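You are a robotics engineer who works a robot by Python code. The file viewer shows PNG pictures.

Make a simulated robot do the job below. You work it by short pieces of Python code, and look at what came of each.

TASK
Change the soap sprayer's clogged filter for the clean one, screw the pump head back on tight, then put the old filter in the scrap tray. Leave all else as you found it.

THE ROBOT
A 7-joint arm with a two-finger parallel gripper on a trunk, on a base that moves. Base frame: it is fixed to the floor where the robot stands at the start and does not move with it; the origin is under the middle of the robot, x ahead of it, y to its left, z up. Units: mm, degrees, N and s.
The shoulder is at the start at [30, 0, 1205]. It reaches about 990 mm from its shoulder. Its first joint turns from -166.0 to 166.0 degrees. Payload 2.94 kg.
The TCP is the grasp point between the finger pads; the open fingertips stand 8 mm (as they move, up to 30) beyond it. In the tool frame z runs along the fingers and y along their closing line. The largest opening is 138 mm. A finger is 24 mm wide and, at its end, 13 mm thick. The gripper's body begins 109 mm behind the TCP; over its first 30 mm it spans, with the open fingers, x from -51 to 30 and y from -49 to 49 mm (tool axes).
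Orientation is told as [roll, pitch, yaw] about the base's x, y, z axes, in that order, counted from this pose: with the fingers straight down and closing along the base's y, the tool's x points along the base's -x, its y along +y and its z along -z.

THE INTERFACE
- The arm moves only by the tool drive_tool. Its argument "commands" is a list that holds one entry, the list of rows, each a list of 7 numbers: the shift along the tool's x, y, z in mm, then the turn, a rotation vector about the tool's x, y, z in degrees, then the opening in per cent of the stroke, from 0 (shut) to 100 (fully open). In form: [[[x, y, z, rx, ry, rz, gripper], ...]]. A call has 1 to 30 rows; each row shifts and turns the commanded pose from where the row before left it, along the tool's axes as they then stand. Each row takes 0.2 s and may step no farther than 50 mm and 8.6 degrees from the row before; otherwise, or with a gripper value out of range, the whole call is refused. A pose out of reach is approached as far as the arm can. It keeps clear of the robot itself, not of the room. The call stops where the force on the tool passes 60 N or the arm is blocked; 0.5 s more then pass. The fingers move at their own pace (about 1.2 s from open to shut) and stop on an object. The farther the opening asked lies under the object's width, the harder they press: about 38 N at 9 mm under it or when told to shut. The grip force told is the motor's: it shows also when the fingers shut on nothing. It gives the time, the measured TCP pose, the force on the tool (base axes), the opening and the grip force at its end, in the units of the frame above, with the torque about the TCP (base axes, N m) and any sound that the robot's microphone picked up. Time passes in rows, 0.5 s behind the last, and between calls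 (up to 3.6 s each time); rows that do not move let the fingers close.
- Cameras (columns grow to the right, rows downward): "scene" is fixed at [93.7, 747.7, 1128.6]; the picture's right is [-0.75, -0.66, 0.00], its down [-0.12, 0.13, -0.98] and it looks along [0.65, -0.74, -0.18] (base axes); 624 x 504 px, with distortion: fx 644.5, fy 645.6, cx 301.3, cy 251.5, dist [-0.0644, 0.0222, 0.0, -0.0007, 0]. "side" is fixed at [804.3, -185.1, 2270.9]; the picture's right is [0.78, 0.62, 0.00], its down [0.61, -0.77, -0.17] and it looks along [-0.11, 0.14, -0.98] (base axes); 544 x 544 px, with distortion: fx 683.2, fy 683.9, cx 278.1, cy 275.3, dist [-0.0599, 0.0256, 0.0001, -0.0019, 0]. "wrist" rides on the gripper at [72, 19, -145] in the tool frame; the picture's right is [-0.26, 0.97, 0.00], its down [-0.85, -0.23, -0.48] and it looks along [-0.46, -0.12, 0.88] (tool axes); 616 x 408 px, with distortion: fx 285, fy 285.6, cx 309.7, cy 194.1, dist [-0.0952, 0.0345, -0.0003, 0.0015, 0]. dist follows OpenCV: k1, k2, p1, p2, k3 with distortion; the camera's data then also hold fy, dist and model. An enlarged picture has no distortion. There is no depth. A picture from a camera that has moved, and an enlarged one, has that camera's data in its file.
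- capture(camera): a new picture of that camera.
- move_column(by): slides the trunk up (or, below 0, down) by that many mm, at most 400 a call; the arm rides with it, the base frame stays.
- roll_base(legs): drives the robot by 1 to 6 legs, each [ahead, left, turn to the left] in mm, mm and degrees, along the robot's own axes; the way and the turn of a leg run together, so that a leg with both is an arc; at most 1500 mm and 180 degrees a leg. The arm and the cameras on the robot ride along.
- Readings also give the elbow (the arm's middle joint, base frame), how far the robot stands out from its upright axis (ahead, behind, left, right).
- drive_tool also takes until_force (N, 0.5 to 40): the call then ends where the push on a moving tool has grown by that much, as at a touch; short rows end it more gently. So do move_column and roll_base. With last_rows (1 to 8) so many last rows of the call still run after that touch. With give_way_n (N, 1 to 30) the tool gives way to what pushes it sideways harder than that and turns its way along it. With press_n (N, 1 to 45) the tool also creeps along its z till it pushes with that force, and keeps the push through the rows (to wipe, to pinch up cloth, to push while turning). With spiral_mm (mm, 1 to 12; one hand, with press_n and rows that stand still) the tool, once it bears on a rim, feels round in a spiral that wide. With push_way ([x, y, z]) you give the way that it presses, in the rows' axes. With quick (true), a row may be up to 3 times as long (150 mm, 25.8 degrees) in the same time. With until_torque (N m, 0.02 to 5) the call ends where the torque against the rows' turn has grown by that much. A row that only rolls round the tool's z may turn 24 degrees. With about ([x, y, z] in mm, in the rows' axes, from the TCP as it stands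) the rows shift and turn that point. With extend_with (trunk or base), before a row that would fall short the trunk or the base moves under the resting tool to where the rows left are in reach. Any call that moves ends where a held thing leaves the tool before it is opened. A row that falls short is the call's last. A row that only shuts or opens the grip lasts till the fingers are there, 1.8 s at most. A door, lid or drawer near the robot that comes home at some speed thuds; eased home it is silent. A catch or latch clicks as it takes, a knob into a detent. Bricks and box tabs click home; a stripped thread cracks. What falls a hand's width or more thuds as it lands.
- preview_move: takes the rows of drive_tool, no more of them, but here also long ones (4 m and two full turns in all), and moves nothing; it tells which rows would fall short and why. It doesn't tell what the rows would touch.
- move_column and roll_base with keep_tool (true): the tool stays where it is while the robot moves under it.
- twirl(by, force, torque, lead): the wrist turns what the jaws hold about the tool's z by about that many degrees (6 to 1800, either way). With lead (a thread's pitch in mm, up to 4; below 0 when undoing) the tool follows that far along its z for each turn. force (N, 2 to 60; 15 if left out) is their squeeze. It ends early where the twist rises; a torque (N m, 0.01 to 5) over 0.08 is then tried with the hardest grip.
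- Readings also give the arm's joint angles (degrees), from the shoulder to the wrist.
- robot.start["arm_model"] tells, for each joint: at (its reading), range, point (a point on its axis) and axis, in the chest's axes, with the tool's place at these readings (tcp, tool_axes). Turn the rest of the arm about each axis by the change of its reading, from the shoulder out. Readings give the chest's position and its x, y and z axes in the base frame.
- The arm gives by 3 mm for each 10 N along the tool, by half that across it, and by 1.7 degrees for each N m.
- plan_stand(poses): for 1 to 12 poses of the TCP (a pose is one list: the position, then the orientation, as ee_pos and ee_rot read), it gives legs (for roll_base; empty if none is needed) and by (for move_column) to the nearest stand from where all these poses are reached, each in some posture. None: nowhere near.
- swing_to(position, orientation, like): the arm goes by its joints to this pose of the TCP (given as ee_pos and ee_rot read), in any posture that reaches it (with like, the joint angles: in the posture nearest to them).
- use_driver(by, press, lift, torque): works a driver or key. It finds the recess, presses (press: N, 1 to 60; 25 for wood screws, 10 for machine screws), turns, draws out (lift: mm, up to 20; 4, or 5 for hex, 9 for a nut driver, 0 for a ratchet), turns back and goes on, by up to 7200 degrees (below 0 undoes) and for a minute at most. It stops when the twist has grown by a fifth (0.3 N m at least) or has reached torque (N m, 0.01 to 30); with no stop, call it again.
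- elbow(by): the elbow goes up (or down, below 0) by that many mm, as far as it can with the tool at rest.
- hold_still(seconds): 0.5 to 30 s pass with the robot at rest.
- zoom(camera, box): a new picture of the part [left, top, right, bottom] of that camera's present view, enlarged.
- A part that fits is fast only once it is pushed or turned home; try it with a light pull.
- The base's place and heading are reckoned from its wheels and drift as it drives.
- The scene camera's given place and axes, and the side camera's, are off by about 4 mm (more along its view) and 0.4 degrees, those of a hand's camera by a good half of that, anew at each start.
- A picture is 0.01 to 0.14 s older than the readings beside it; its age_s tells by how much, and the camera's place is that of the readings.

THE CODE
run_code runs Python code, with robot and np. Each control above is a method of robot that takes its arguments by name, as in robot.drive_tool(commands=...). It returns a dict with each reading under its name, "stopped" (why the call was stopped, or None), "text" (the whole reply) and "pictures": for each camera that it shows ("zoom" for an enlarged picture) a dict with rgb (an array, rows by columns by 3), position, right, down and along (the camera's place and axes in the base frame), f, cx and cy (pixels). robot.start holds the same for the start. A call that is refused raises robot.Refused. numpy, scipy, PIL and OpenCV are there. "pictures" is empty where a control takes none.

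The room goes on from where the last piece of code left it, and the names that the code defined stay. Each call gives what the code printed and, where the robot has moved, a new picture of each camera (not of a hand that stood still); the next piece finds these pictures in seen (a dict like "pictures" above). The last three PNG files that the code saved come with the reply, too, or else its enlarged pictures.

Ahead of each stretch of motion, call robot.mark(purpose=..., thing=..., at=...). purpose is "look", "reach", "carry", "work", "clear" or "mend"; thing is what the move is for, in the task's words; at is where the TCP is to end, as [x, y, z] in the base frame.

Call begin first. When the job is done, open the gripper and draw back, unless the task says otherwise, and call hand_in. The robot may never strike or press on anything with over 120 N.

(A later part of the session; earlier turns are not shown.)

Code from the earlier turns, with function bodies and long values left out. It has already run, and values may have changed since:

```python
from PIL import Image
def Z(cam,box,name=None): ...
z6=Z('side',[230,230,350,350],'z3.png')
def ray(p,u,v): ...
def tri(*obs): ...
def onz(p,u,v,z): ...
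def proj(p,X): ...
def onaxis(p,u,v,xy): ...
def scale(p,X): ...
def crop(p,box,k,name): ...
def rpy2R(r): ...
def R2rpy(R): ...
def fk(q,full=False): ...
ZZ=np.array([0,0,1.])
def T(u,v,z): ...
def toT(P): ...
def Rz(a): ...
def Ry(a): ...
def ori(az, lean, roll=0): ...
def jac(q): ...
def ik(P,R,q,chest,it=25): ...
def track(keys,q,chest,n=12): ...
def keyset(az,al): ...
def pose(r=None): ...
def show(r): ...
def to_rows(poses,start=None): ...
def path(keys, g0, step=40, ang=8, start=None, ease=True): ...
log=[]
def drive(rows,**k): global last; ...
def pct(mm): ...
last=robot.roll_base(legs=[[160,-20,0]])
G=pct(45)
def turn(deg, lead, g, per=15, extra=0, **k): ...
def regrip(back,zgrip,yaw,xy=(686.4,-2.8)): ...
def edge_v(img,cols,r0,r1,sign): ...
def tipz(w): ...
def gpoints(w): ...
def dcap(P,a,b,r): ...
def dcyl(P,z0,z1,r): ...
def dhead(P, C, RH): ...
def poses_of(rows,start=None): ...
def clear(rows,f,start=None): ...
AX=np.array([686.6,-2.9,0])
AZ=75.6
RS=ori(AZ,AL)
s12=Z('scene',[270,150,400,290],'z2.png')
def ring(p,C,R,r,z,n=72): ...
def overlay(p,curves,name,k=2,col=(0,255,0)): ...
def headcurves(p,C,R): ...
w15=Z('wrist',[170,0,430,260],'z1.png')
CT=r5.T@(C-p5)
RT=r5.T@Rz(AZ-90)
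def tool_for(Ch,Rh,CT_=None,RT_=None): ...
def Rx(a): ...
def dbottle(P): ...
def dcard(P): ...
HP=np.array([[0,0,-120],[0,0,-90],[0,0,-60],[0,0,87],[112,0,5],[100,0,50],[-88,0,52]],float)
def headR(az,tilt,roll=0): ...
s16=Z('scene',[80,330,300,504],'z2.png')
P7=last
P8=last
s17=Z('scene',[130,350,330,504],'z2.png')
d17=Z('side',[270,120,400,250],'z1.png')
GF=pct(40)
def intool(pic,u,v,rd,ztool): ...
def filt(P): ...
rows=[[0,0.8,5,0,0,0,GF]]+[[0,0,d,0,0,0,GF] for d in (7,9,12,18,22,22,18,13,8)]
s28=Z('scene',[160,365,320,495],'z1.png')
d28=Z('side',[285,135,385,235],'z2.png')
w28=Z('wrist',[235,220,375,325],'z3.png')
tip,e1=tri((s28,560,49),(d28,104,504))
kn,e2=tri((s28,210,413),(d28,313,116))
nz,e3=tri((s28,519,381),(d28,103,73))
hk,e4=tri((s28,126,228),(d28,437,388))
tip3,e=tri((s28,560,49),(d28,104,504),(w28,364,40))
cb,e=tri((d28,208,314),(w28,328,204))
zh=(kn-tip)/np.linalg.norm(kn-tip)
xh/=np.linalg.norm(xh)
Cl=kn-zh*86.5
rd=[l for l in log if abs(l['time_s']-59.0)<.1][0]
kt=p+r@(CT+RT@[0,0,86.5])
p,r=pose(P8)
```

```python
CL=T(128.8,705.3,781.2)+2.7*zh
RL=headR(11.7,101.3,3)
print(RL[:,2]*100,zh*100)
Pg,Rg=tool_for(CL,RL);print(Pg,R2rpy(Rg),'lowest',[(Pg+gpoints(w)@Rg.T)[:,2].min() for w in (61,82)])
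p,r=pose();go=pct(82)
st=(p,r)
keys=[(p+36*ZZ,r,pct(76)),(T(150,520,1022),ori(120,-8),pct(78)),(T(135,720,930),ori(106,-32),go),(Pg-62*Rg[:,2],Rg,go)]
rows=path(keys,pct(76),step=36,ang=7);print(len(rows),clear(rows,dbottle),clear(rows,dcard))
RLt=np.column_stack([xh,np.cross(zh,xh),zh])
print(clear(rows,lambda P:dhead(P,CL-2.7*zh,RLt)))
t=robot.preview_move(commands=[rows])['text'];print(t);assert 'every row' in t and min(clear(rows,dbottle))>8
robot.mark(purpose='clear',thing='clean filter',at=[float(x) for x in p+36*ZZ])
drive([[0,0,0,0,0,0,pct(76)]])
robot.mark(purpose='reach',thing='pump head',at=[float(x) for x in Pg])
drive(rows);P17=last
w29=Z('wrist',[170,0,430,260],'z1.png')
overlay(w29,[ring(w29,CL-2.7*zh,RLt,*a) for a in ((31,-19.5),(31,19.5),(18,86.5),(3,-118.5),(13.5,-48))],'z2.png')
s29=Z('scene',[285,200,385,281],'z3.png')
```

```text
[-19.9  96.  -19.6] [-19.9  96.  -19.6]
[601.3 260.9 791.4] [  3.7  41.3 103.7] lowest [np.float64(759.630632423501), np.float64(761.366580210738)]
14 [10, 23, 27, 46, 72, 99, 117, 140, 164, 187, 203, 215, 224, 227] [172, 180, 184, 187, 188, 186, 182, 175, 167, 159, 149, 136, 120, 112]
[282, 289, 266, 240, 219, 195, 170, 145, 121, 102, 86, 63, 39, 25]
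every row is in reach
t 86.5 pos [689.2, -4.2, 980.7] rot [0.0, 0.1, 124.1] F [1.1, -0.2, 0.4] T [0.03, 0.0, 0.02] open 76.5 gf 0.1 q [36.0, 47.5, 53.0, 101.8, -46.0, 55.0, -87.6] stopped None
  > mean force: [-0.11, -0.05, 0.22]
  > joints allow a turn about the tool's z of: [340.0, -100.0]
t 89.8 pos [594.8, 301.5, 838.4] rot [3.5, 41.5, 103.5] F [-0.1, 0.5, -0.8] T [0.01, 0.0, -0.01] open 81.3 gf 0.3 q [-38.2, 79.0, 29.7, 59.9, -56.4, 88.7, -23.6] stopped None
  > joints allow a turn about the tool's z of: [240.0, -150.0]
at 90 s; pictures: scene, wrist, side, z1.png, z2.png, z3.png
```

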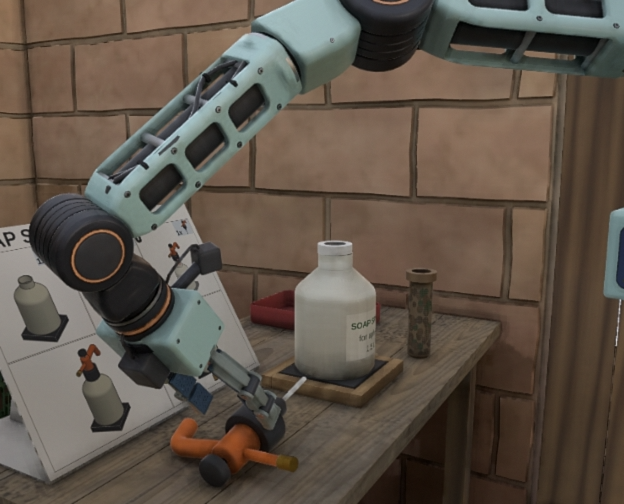

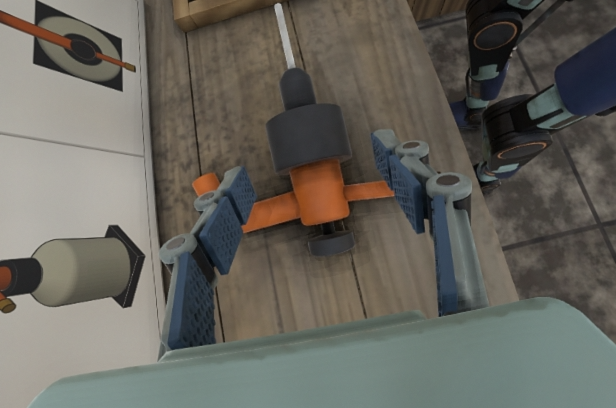

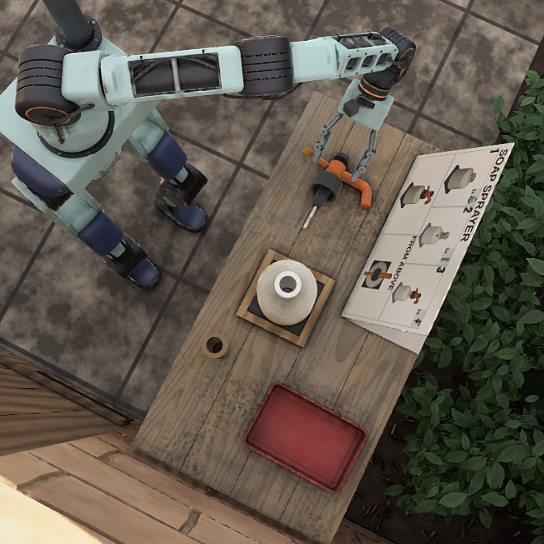

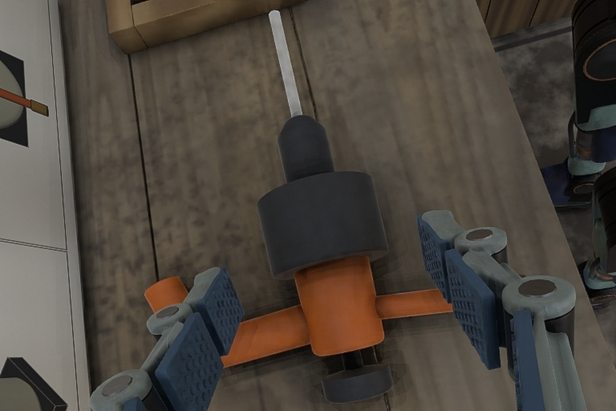

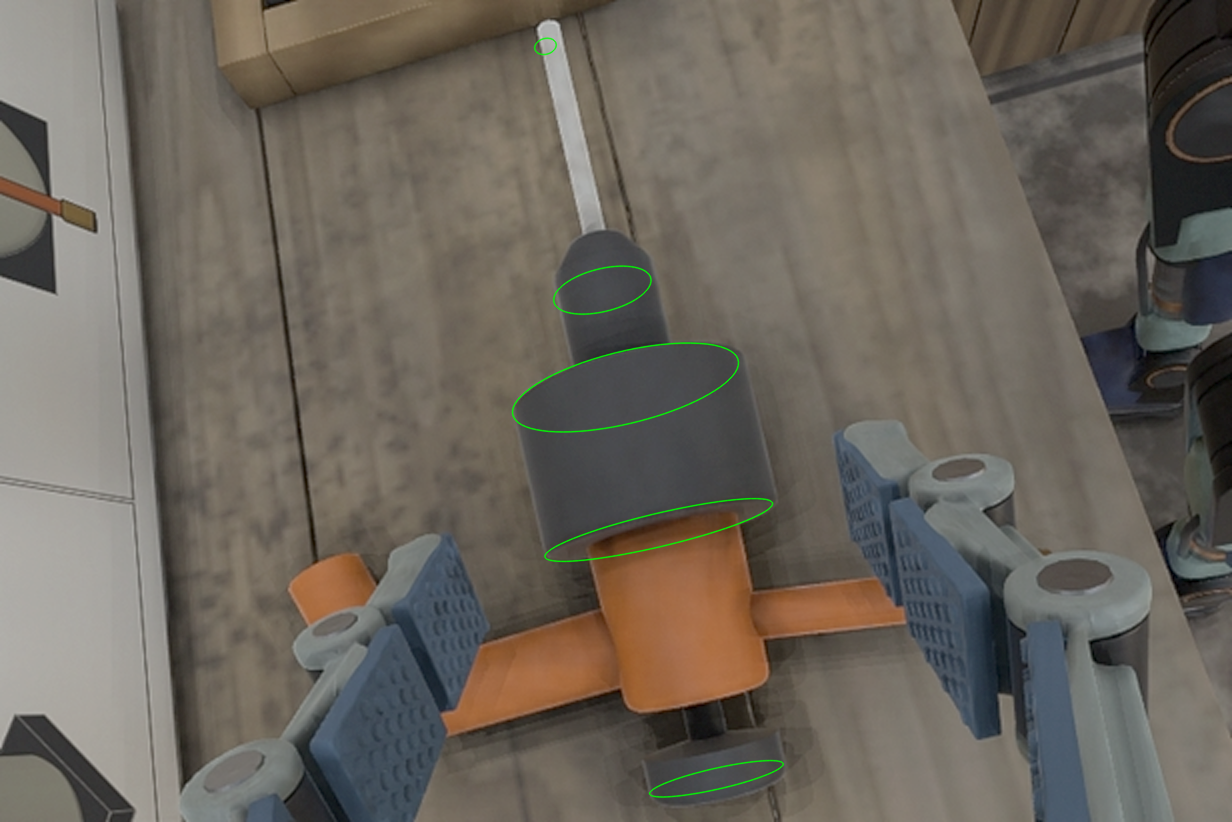

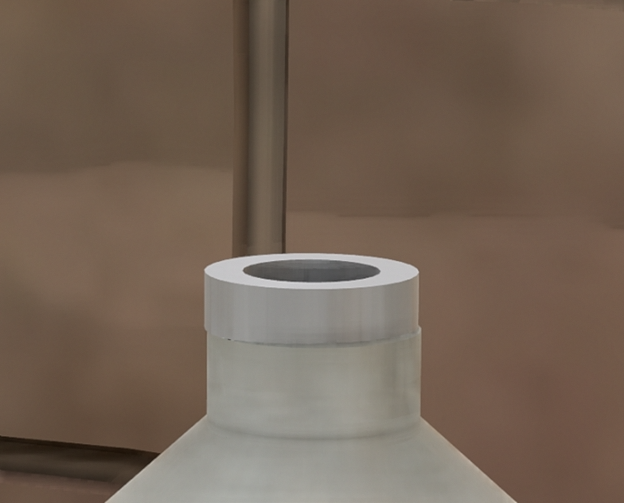

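```python
Pg2=Pg+2.0*ZZ+0.5*Rg[:,1]
drive(path([(Pg2,Rg,pct(76))],pct(82),step=22)+[[0,0,0,0,0,0,G]]);P18=last
w30=Z('wrist',[170,0,430,260],'z1.png')
s30=Z('scene',[160,365,320,495],'z2.png')
Image.fromarray(((w30['rgb'].astype(int)+w15['rgb'])//2*1.5).clip(0,255).astype(np.uint8)).resize((1232,822)).save('z3.png')
```

```text
t 91.7 pos [600.4, 262.0, 793.2] rot [3.8, 41.1, 103.7] F [0.6, -1.6, 0.7] T [-0.04, 0.01, 0.01] open 61.3 gf 37.5 q [-34.0, 80.8, 29.1, 65.3, -59.6, 83.0, -21.3] stopped None
  > joints allow a turn about the tool's z of: [240.0, -150.0]
at 92 s; pictures: scene, wrist, side, z1.png, z2.png, z3.png
```

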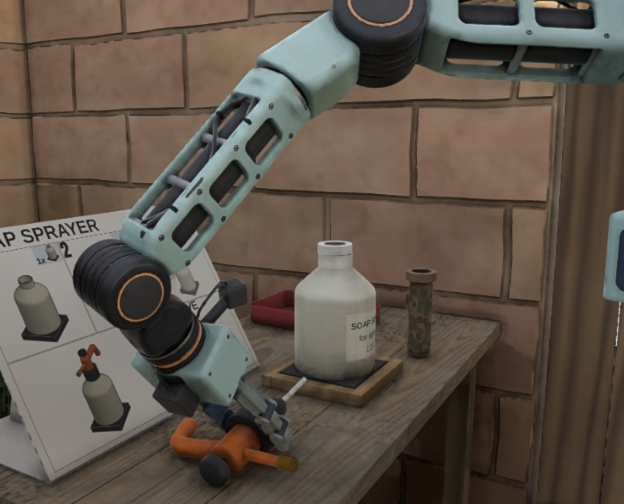

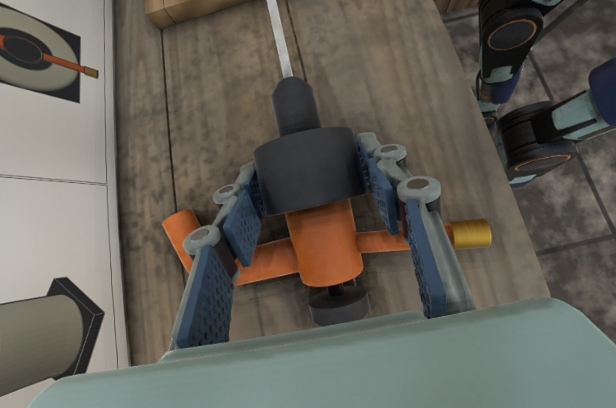

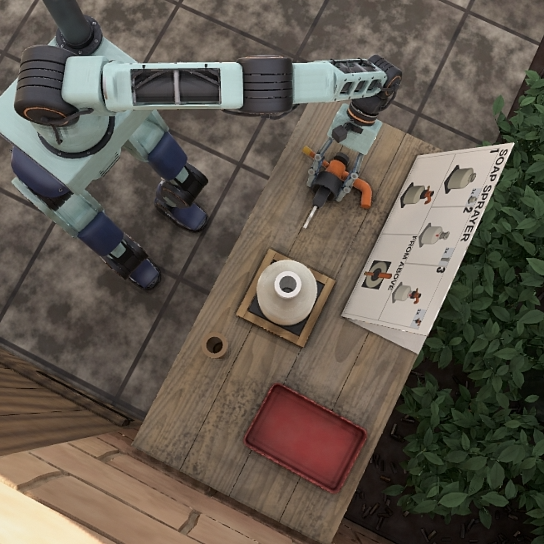

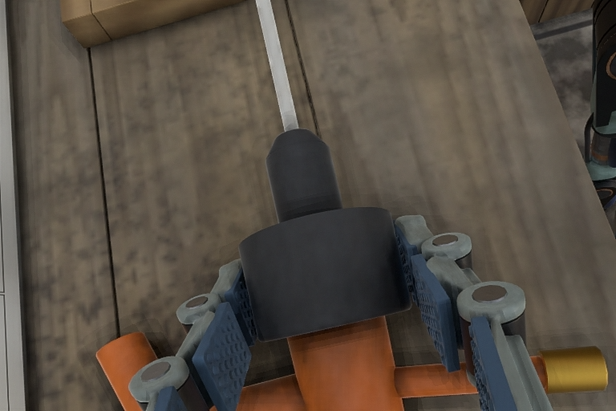

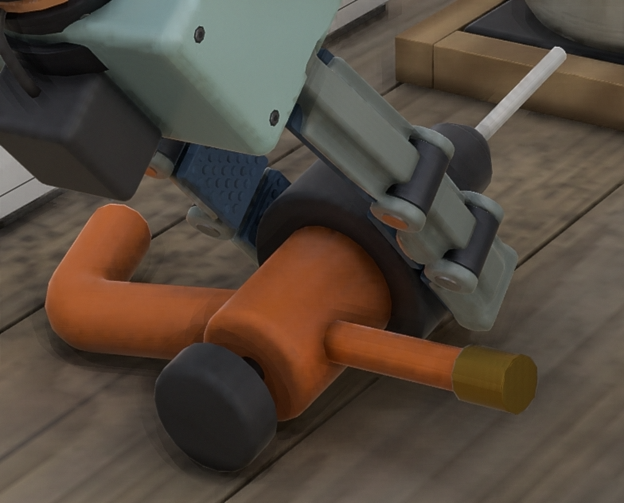

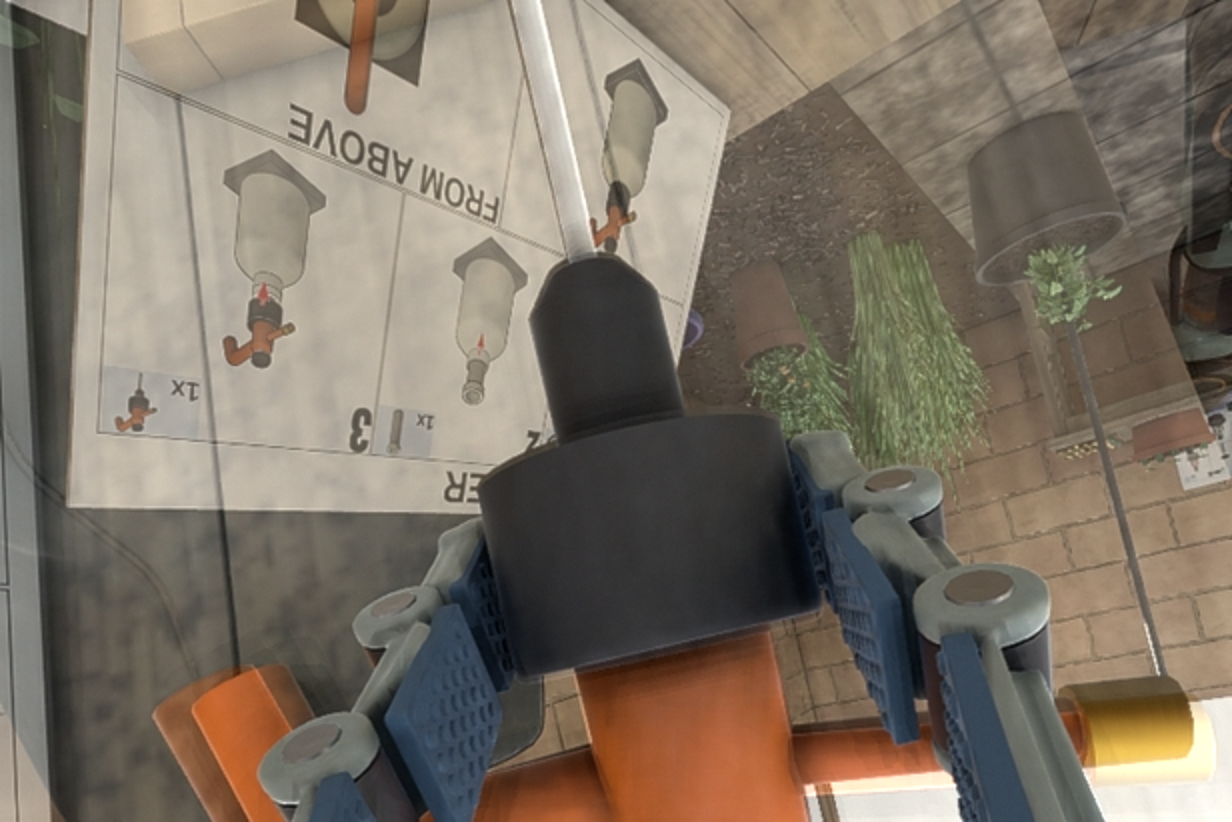

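```python
robot.mark(purpose='carry',thing='pump head',at=[683.3,-14.4,968])
p,r=pose()
keys=[(p+45*ZZ,r,G),tool_for(T(132,675,975),headR(8,74,3))+(G,),tool_for(T(150,535,1104),headR(-6,28))+(G,),(np.array([683.5,-14.2,1110]),RS,G)]
rows=path(keys,G,step=34,ang=6.5);print(len(rows))
hc=[round(dbottle(p+(CT+HP@RT.T)@r.T).min()) for p,r,w in poses_of(rows)];print(hc)
assert min(clear(rows,dcard))>60 and min(clear(rows,dbottle))>60 and min(hc)>10
t=robot.preview_move(commands=[rows])['text'];print(t);assert 'every row' in t
drive(rows);P19=last
s31=Z('scene',[240,80,420,290],'z2.png')
w31=Z('wrist',[170,0,430,260],'z1.png')
d31=Z('side',[230,230,350,350],'z3.png')
print(last['elbow'])
```

```text
19
[91, 91, 87, 80, 72, 68, 66, 66, 68, 63, 55, 48, 42, 34, 25, 20, 17, 15, 14]
every row is in reach
t 95.9 pos [684.3, -14.6, 1109.5] rot [0.0, -59.7, 75.5] F [-0.1, 0.5, -1.5] T [-0.02, 0.04, -0.03] open 61.3 gf 37.4 q [77.2, 69.3, 79.2, 104.0, -9.0, 50.8, -84.6] stopped None
  > joints allow a turn about the tool's z of: [310.0, -130.0]
[298.6, -339.4, 1325.0]
at 96 s; pictures: scene, wrist, side, z2.png, z1.png, z3.png
```

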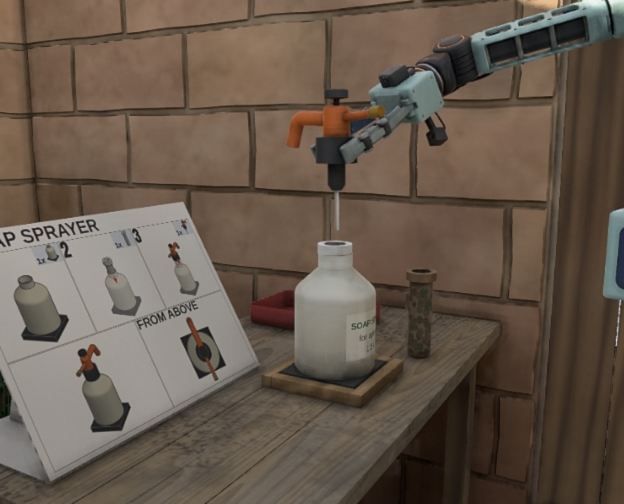

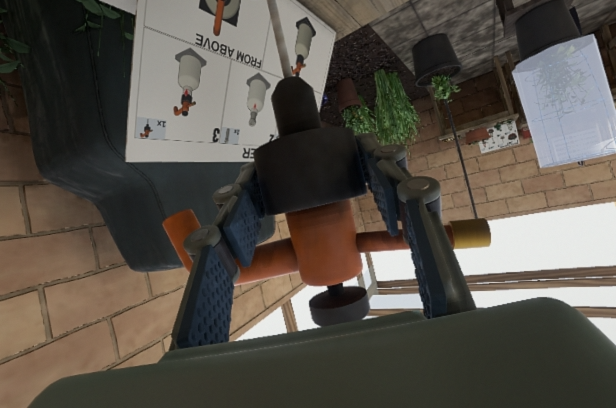

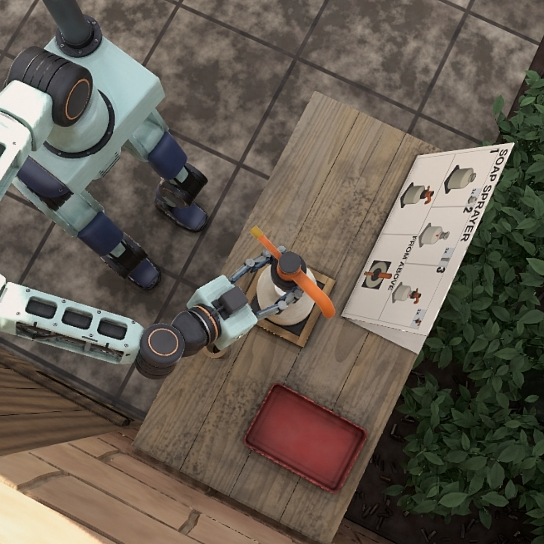

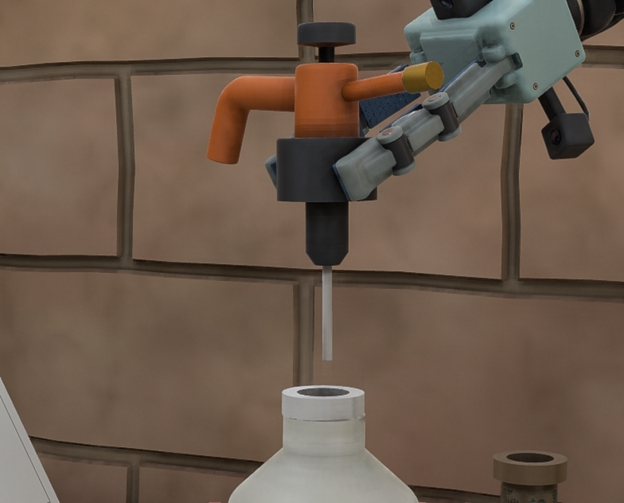

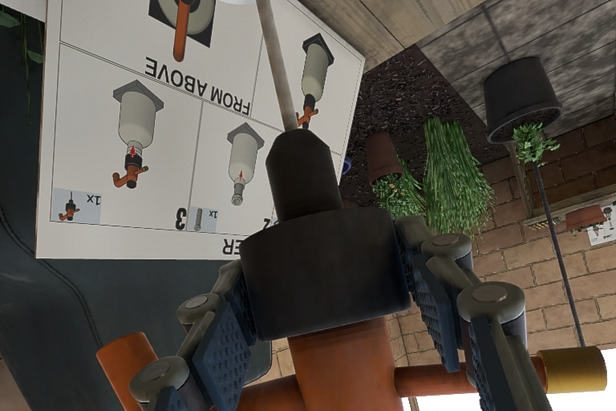

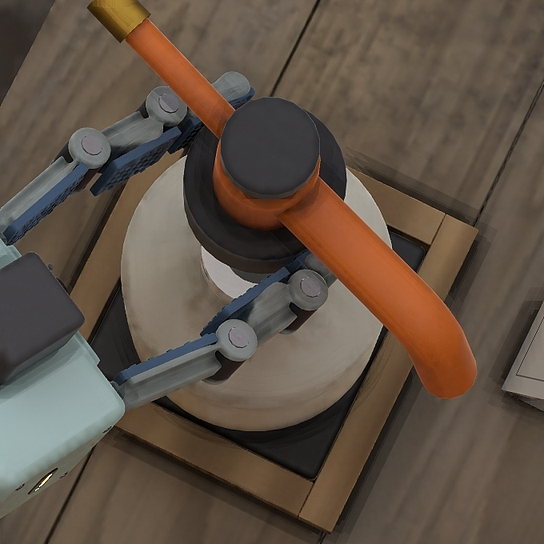

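```python
a=onz(z6,261.5,211,1041.5);b=onz(d31,269,145,1194.5);print('side cam: knob offset from the bottle axis',(b-a)[:2])
p,r=pose()
n_=Rz(AZ)[:,0]
RS2=ori(AZ,60.3)
tg=np.array([683.6,-13.2,1000])
rows=path([(tg+80*ZZ,RS2,G),(tg,RS2,G)],G,step=18)
drive(rows);P20=last
s32=Z('scene',[285,180,385,281],'z2.png')
w32=Z('wrist',[220,50,390,190],'z1.png')
d32=Z('side',[230,230,350,350],'z3.png')
```

```text
side cam: knob offset from the bottle axis [ 2.1 -1.9]
t 97.9 pos [684.6, -12.3, 1000.5] rot [-0.2, -60.3, 75.7] F [0.7, 0.2, -1.6] T [-0.04, -0.01, 0.0] open 61.3 gf 37.7 q [74.3, 79.3, 70.0, 103.5, -14.5, 44.8, -91.8] stopped None
  > joints allow a turn about the tool's z of: [320.0, -110.0]
at 98 s; pictures: scene, wrist, side, z2.png, z1.png, z3.png
```

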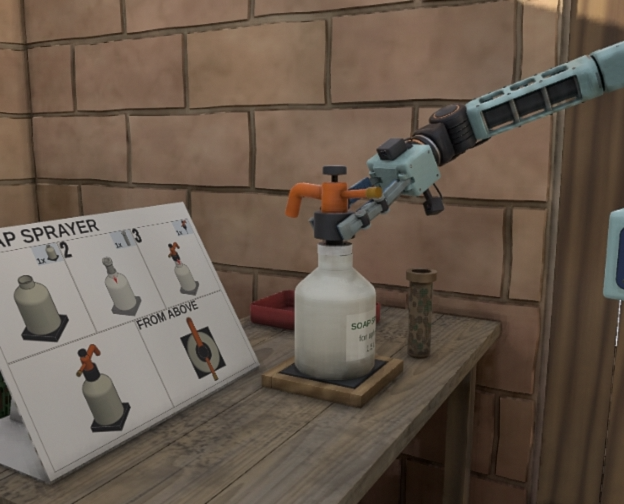

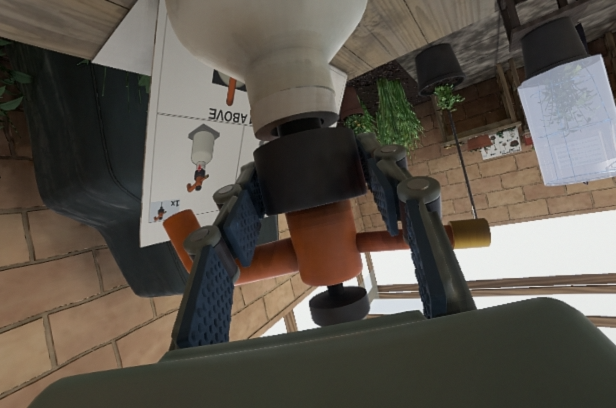

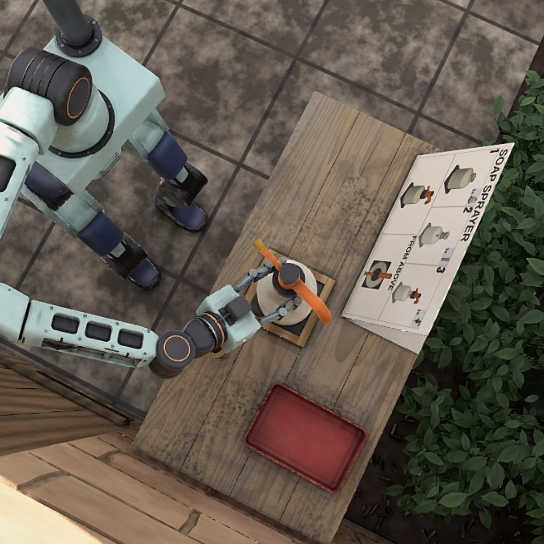

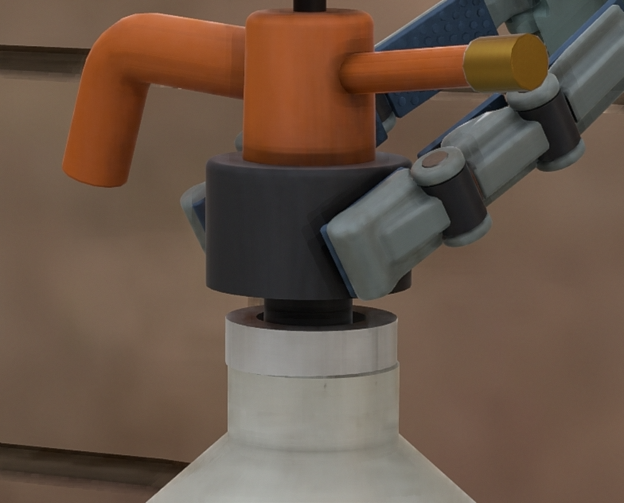

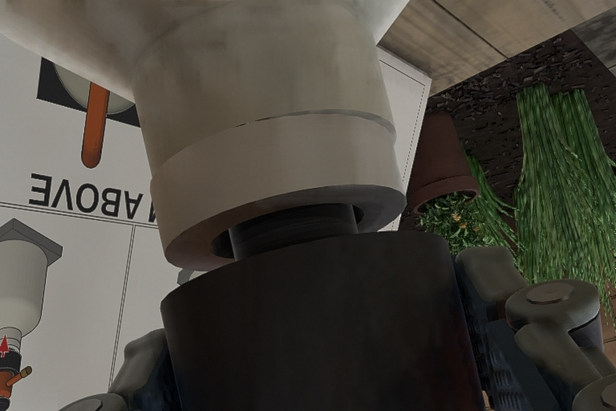

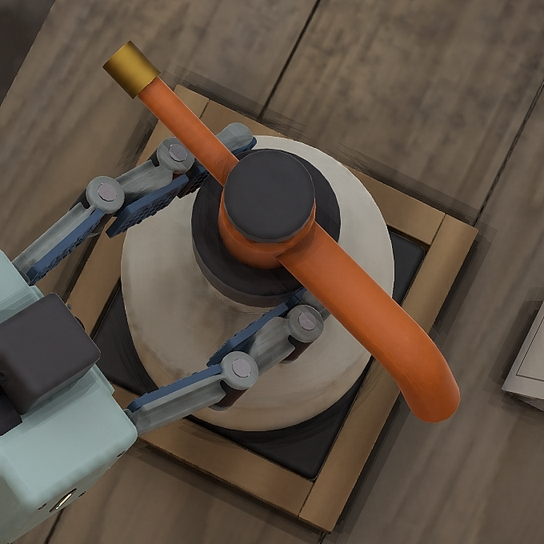

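```python
a=onz(z6,261.5,211,1041.5);b=onz(d32,268.5,194,1085);print('side cam: knob offset from first bottle axis',(b-a)[:2])
p,r=pose()
# wrist: neck/flange and collar silhouettes in the tool frame
def lat(u,v,dist):  # lateral (tool y) place of a pixel where the ray meets the head's plane
    o,d=ray(w32,u,v);t=((AX-o)@n_)/(d@n_);X=o+t*d;return round((X-p)@r[:,1],2),round(X[2],1)
for n,a_,b_ in (('neck',(140,130),(386,80)),('flange',(157,220),(402,165)),('collar',(168,350),(459,290)),('barrel',(230,240),(357,215))):
    A,B_=lat(*a_,0),lat(*b_,0);print(n,A,B_,(A[0]+B_[0])/2)
Image.fromarray((255*(w32['rgb']/255.)**0.55).astype(np.uint8)).resize((1232,822),Image.BICUBIC).save('z1.png')
Image.fromarray((255*(d32['rgb']/255.)**0.7).astype(np.uint8)).resize((1088,1088),Image.BICUBIC).save('z2.png')
```

```text
side cam: knob offset from first bottle axis [2.2 0.7]
neck (np.float64(-27.1), np.float64(932.3)) (np.float64(26.88), np.float64(936.8)) -0.11000000000000121
flange (np.float64(-27.87), np.float64(952.4)) (np.float64(25.99), np.float64(955.1)) -0.9400000000000013
collar (np.float64(-31.92), np.float64(980.6)) (np.float64(31.35), np.float64(983.4)) -0.28500000000000014
barrel (np.float64(-13.15), np.float64(960.9)) (np.float64(14.49), np.float64(962.8)) 0.6699999999999999
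at 98 s; pictures: z1.png, z2.png
```

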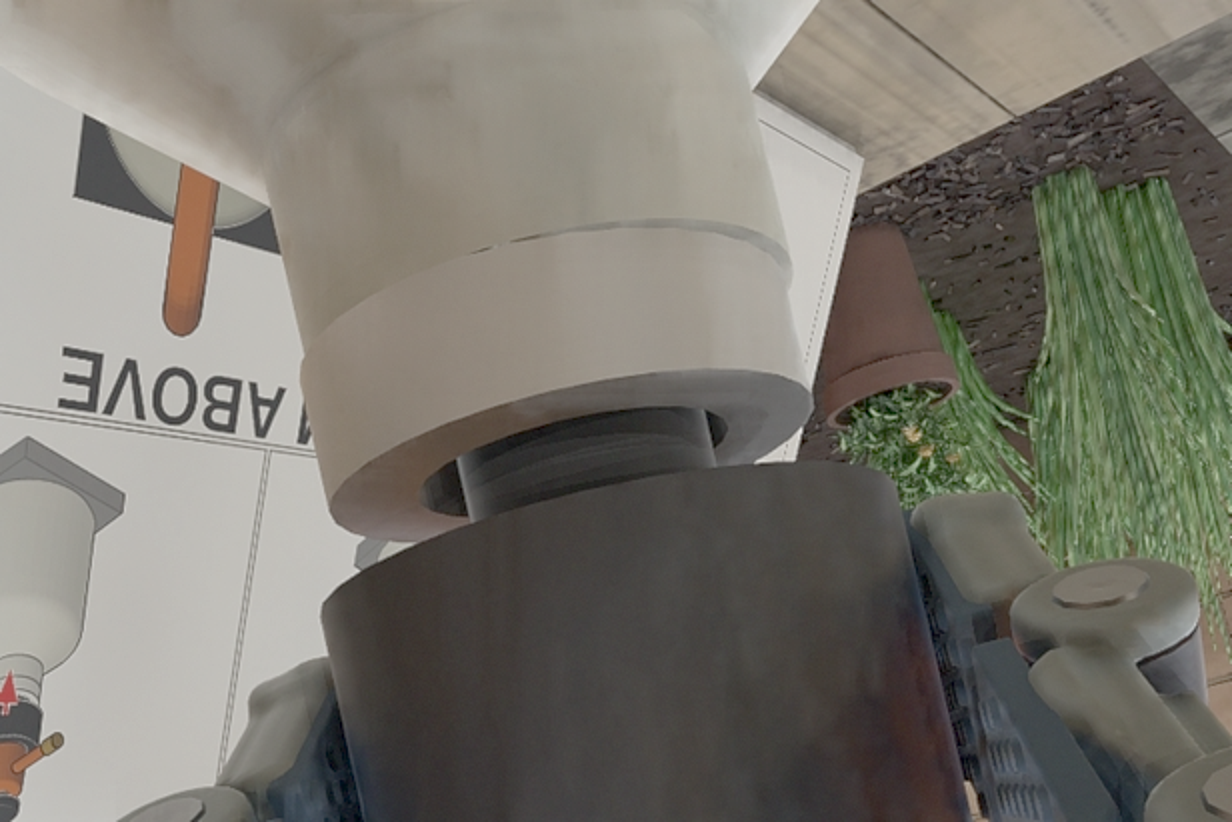

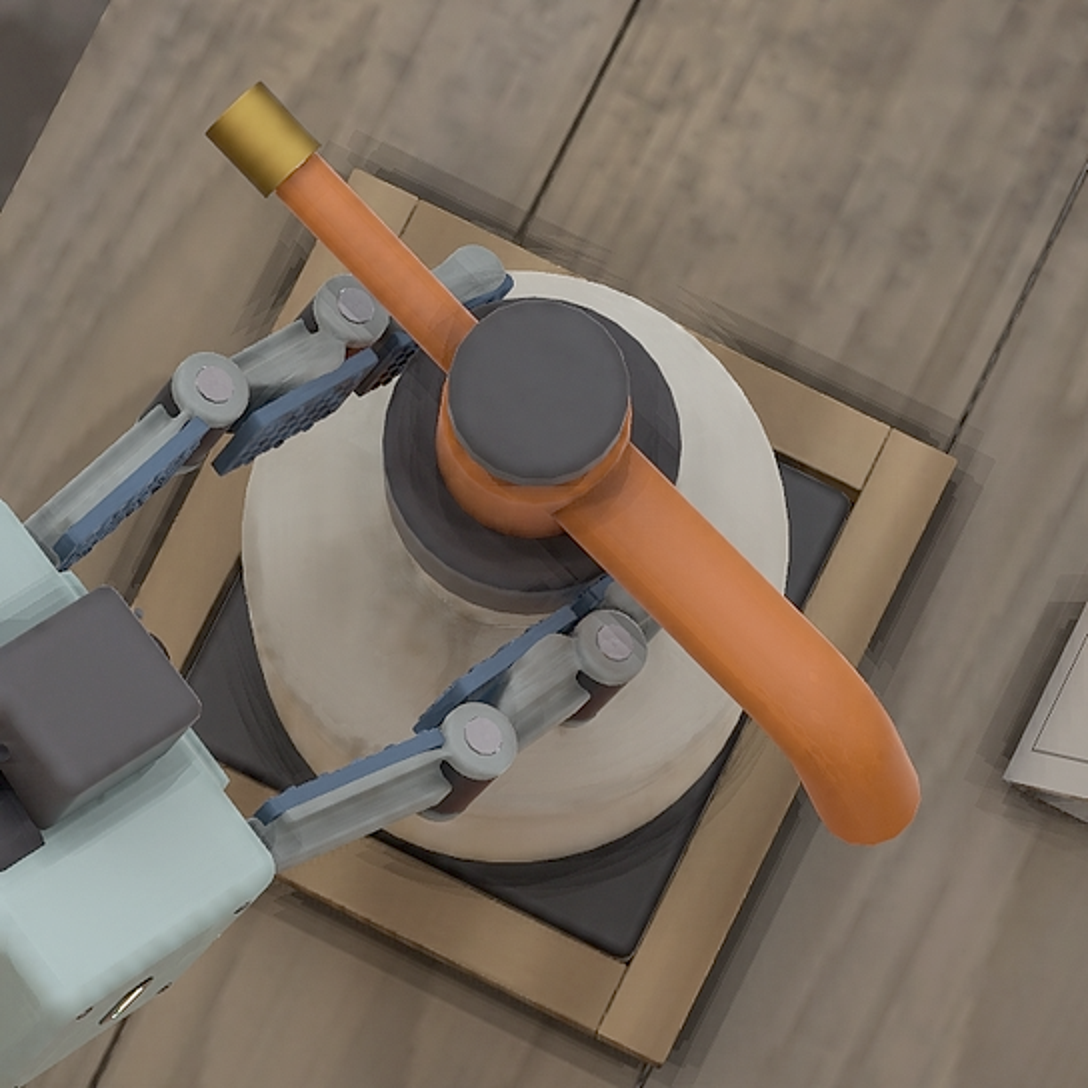

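```python
p,r=pose()
rows=[list(map(float,r.T@[-0.4,-1.5,-2]))+[0,0,0,G]]+[list(map(float,r.T@[0,0,-4]))+[0,0,0,G]]*10
drive(rows,until_force=4.0);P21=last
s33=Z('scene',[270,150,400,290],'z2.png')
w33=Z('wrist',[220,50,390,190],'z1.png')
print(edge_v(s33['rgb'],(300,305),340,412,1),edge_v(s12['rgb'],(300,305),340,412,1))
```

```text
t 99.5 pos [683.5, -14.1, 990.1] rot [-0.1, -60.2, 75.6] F [-0.4, 0.7, -1.1] T [-0.03, 0.05, 0.03] open 61.3 gf 37.3 q [74.1, 80.2, 69.1, 103.0, -15.0, 44.7, -92.6] stopped stopped in row 5: the force on the tool changed by as much as was asked; the commanded pose now lies on the row's line, as far along as the tool got
  > joints allow a turn about the tool's z of: [320.0, -110.0]
  > stopped in row 5: the force on the tool changed by as much as was asked; the commanded pose now lies on the row's line, as far along as the tool got
362.7972972972973 401.86
at 99 s; pictures: scene, wrist, side, z2.png, z1.png
```

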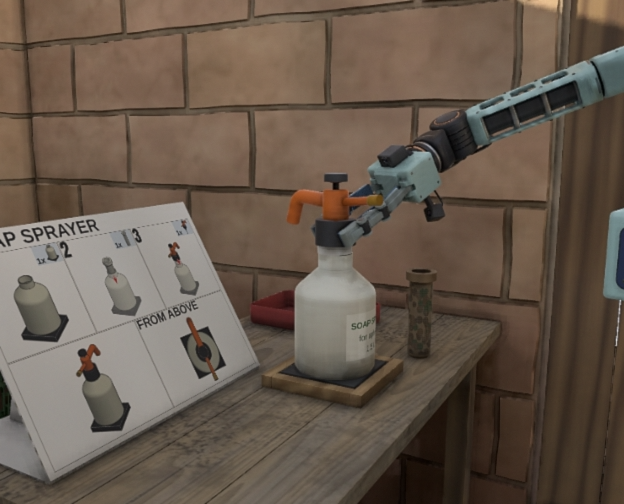

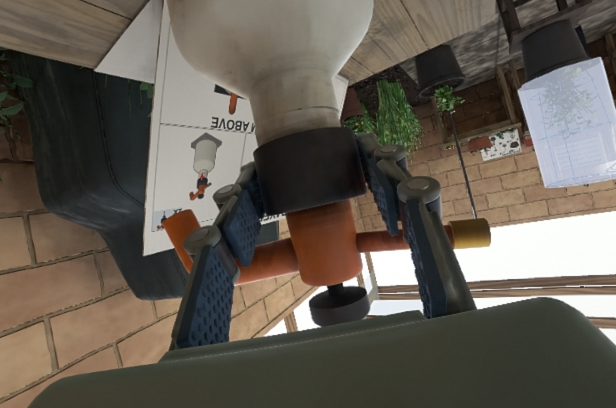

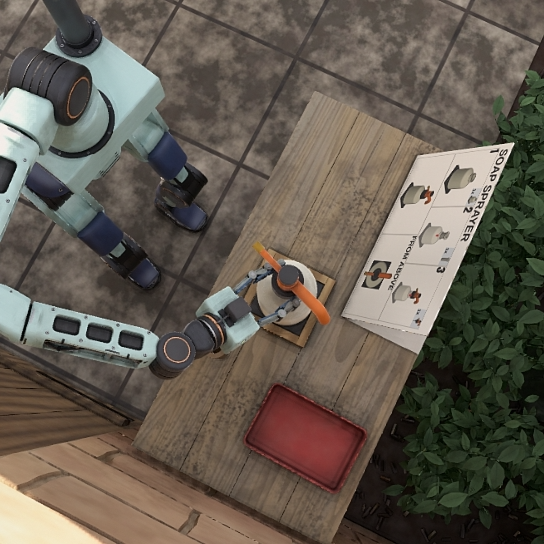

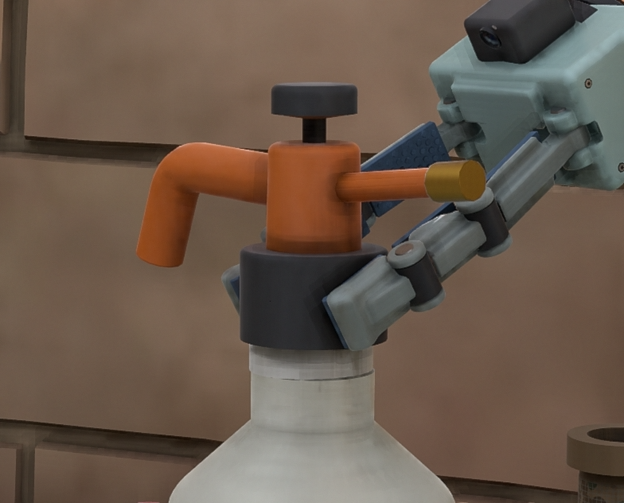

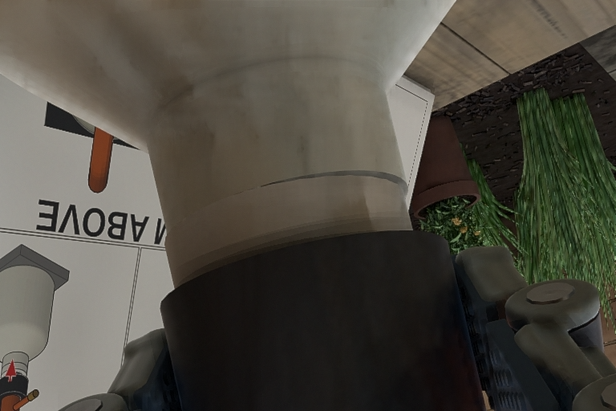

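```python
p,r=pose()
rows=[list(map(float,r.T@[0,0,0.7]+[0,-1.6,0]))+[0,0,0,G],[0,0,0,0,0,0,G]]
drive(rows)
s34=Z('scene',[295,215,375,280],'z3.png');w34=Z('wrist',[235,70,375,180],'z1.png')
drive([list(map(float,r.T@[0,0,-3]))+[0,0,0,G]]*10,until_force=4.0);P22=last
s35=Z('scene',[270,150,400,290],'z2.png')
```

```text
t 100.2 pos [685.3, -13.8, 990.8] rot [-0.3, -60.2, 75.7] F [0.1, 0.6, -2.0] T [-0.03, 0.03, -0.02] open 61.3 gf 37.4 q [74.1, 80.1, 69.3, 102.9, -14.9, 44.8, -92.5] stopped None
  > joints allow a turn about the tool's z of: [320.0, -110.0]
t 102.7 pos [683.4, -13.5, 968.2] rot [-1.0, -60.2, 76.7] F [-0.7, 0.0, 0.0] T [-0.07, 0.03, 0.0] open 61.3 gf 37.7 q [73.6, 82.3, 67.6, 102.2, -16.1, 43.8, -94.4] stopped stopped in row 10: the force on the tool changed by as much as was asked; the commanded pose now lies on the row's line, as far along as the tool got
  > joints allow a turn about the tool's z of: [320.0, -110.0]
  > stopped in row 10: the force on the tool changed by as much as was asked; the commanded pose now lies on the row's line, as far along as the tool got
at 103 s; pictures: scene, wrist, side, z3.png, z1.png, z2.png
```

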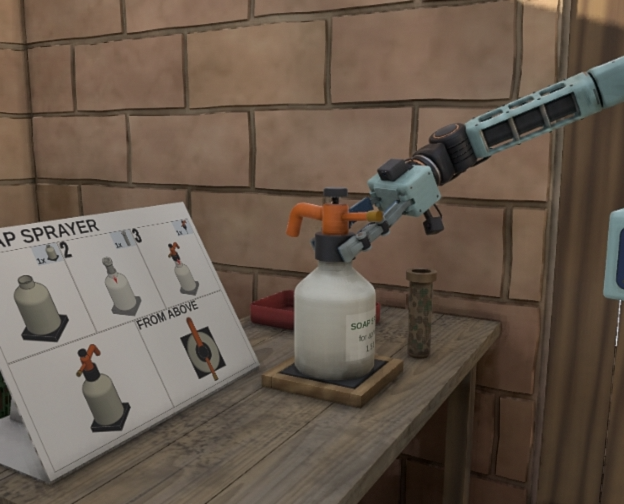

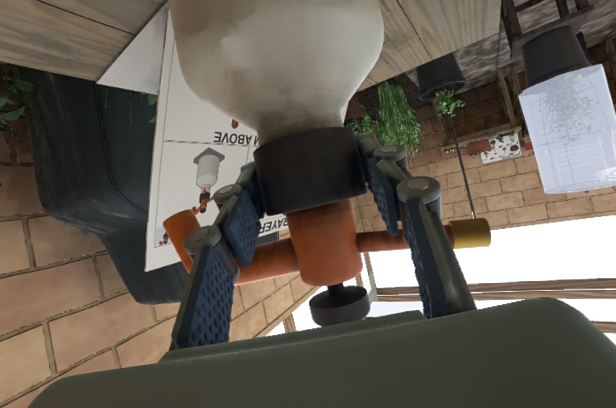

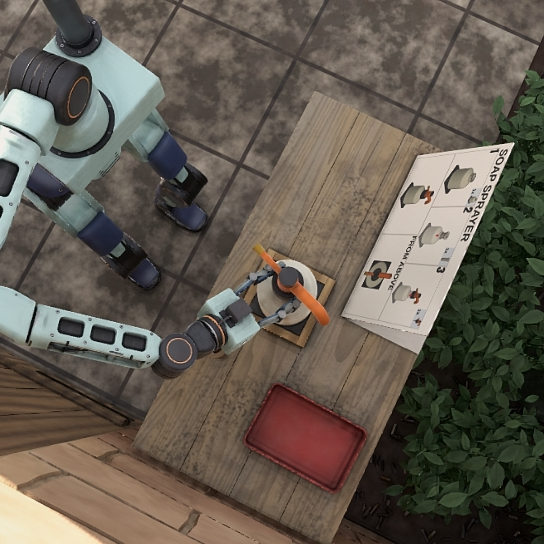

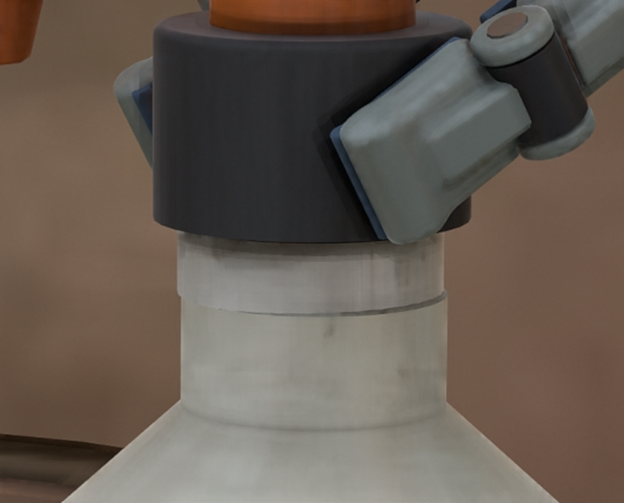

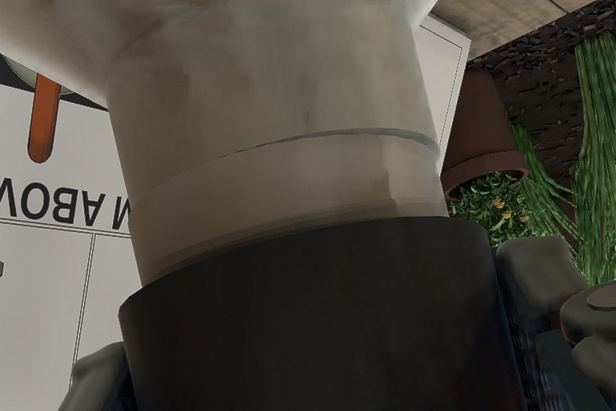

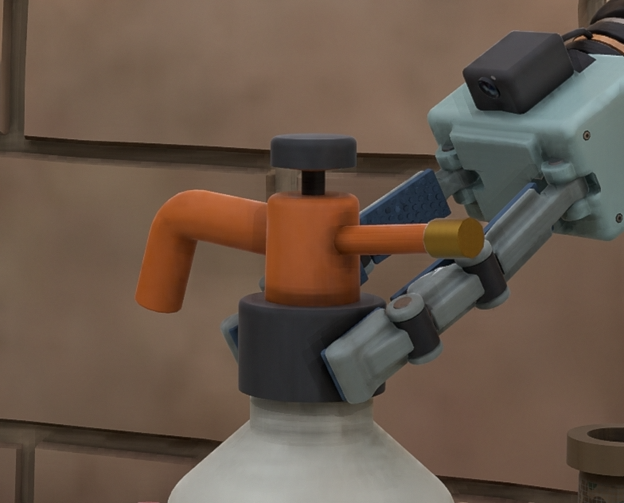

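```python
d36=Z('side',[230,230,350,350])
a=onz(d32,117,55,1047);b=onz(d32,440,385,1025);HA=np.degrees(np.arctan2(*(b-a)[1::-1]))+1
a0=onz(z6,71,134,1005);b0=onz(z6,470,335,983);print('handle az now',HA,'at start',np.degrees(np.arctan2(*(b0-a0)[1::-1])))
p,r=pose();go=pct(84);YT=178
C=AX+960*ZZ
keys=[(p-70*r[:,2],r,go),(C-125*RS[:,2]+10*ZZ,ori(AZ,45,8),go),(AX+[-6,-25,1082],ori(AZ,15,50),go),(AX+1062*ZZ,ori(0,0,YT),pct(80))]
rows=path(keys,go);print(len(rows))
c=clear(rows,lambda P:dhead(P,C,Rz(HA)));print(c)
t=robot.preview_move(commands=[rows])['text'];print(t);assert 'every row' in t and min(c)>8
robot.mark(purpose='reach',thing='pump head',at=[686.6,-2.9,974])
drive([[0,0,0,0,0,0,go]]+rows);P23=last
s37=Z('scene',[270,150,400,290],'z2.png')
w37=Z('wrist',[210,110,410,290],'z1.png')
```

```text
handle az now -5.80622438705258 at start 12.387849959955522
19
[10, 23, 43, 64, 66, 56, 41, 27, 20, 21, 22, 21, 21, 21, 21, 22, 22, 22, 22]
every row is in reach
t 107.5 pos [687.8, -4.3, 1061.7] rot [-0.5, -0.6, 178.0] F [-0.4, 0.4, 0.1] T [0.01, 0.03, 0.01] open 79.9 gf 0.3 q [46.4, 53.6, 75.5, 97.8, -53.4, 73.8, -136.8] stopped None
  > joints allow a turn about the tool's z of: [360.0, -40.0]
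at 108 s; pictures: scene, wrist, side, z2.png, z1.png
```

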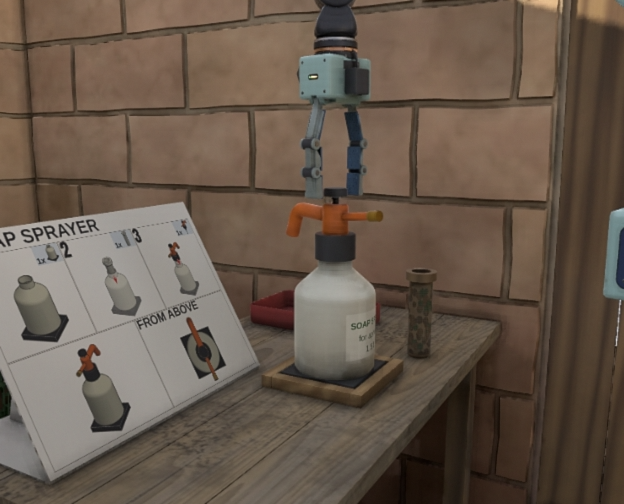

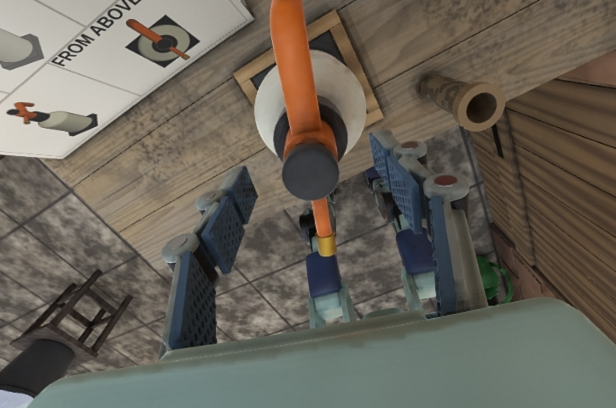

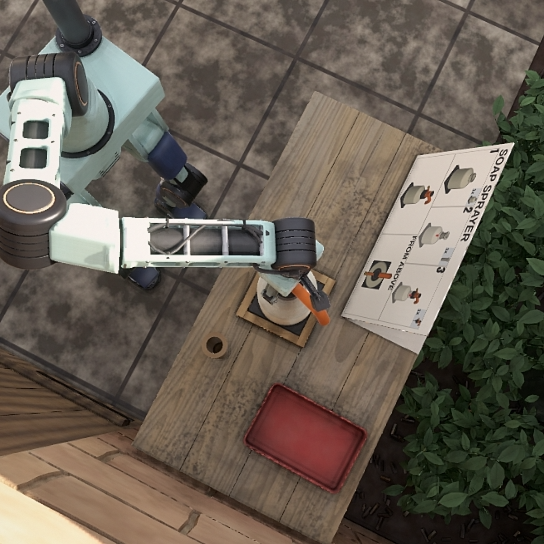

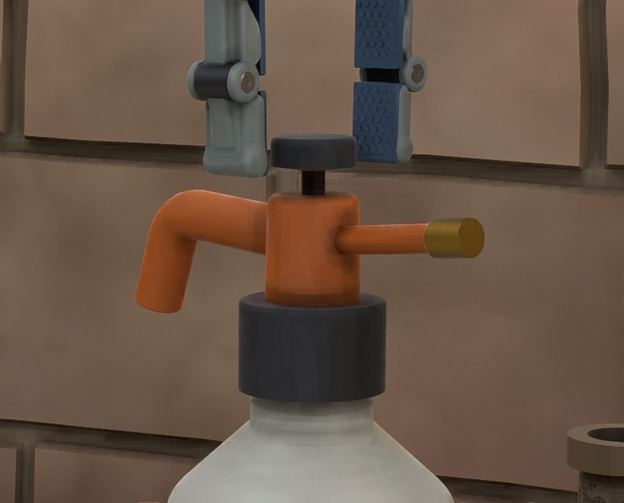

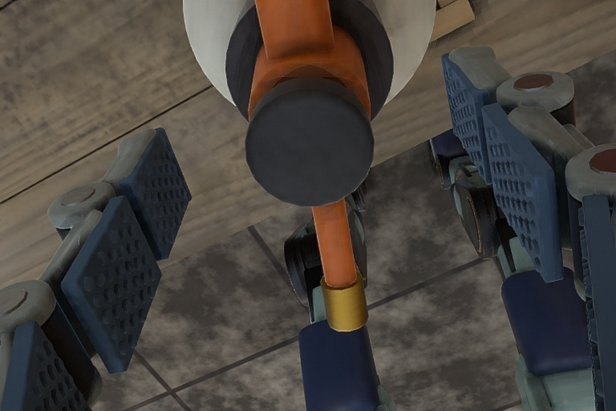

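```python
p,r=pose()
k=intool(w37,310,147,last,p[2]-1046);print('knob',k,p+r@(k-[1.8,0,0]))
drive(path([([687.1,-2.9,974],ori(0,0,YT),pct(76))],pct(80),step=30)+[[0,0,0,0,0,0,G]]);P24=last
s38=Z('scene',[270,150,400,290],'z1.png')
assert np.linalg.norm(last['ft_force'])<5 and 59<last['opening']<64
robot.mark(purpose='work',thing='pump head',at=[687,-2.9,970])
drive([[0,0,0.2,0,0,8,G]]*3+[[0,0,0.15,0,0,12,G]]*8,press_n=4,until_torque=0.3)
s39=Z('scene',[270,150,400,290],'z2.png')
for s in (s37,s38,s39): print(edge_v(s['rgb'],(345,350),385,415,1))
```

```text
knob [ 3.5 -0.8 15.7] [ 689.4   -3.4 1046. ]
t 109.4 pos [688.4, -2.6, 973.8] rot [-0.2, 0.2, 177.9] F [0.2, -0.3, -0.3] T [-0.04, 0.0, -0.03] open 61.6 gf 37.8 q [43.7, 59.2, 68.0, 102.1, -61.5, 64.8, -132.0] stopped None
  > joints allow a turn about the tool's z of: [360.0, -40.0]
t 112.0 pos [686.4, -3.8, 972.8] rot [0.0, 0.1, 58.1] F [-3.4, -1.0, 2.4] T [-0.13, 0.16, 0.05] open 61.6 gf 37.9 q [30.4, 44.0, 44.0, 102.1, -39.0, 50.4, -26.2] stopped None
  > joints allow a turn about the tool's z of: [270.0, -160.0]
400.98818897637796
400.94125326370755
403.76893353941267
at 112 s; pictures: scene, wrist, side, z1.png, z2.png
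```

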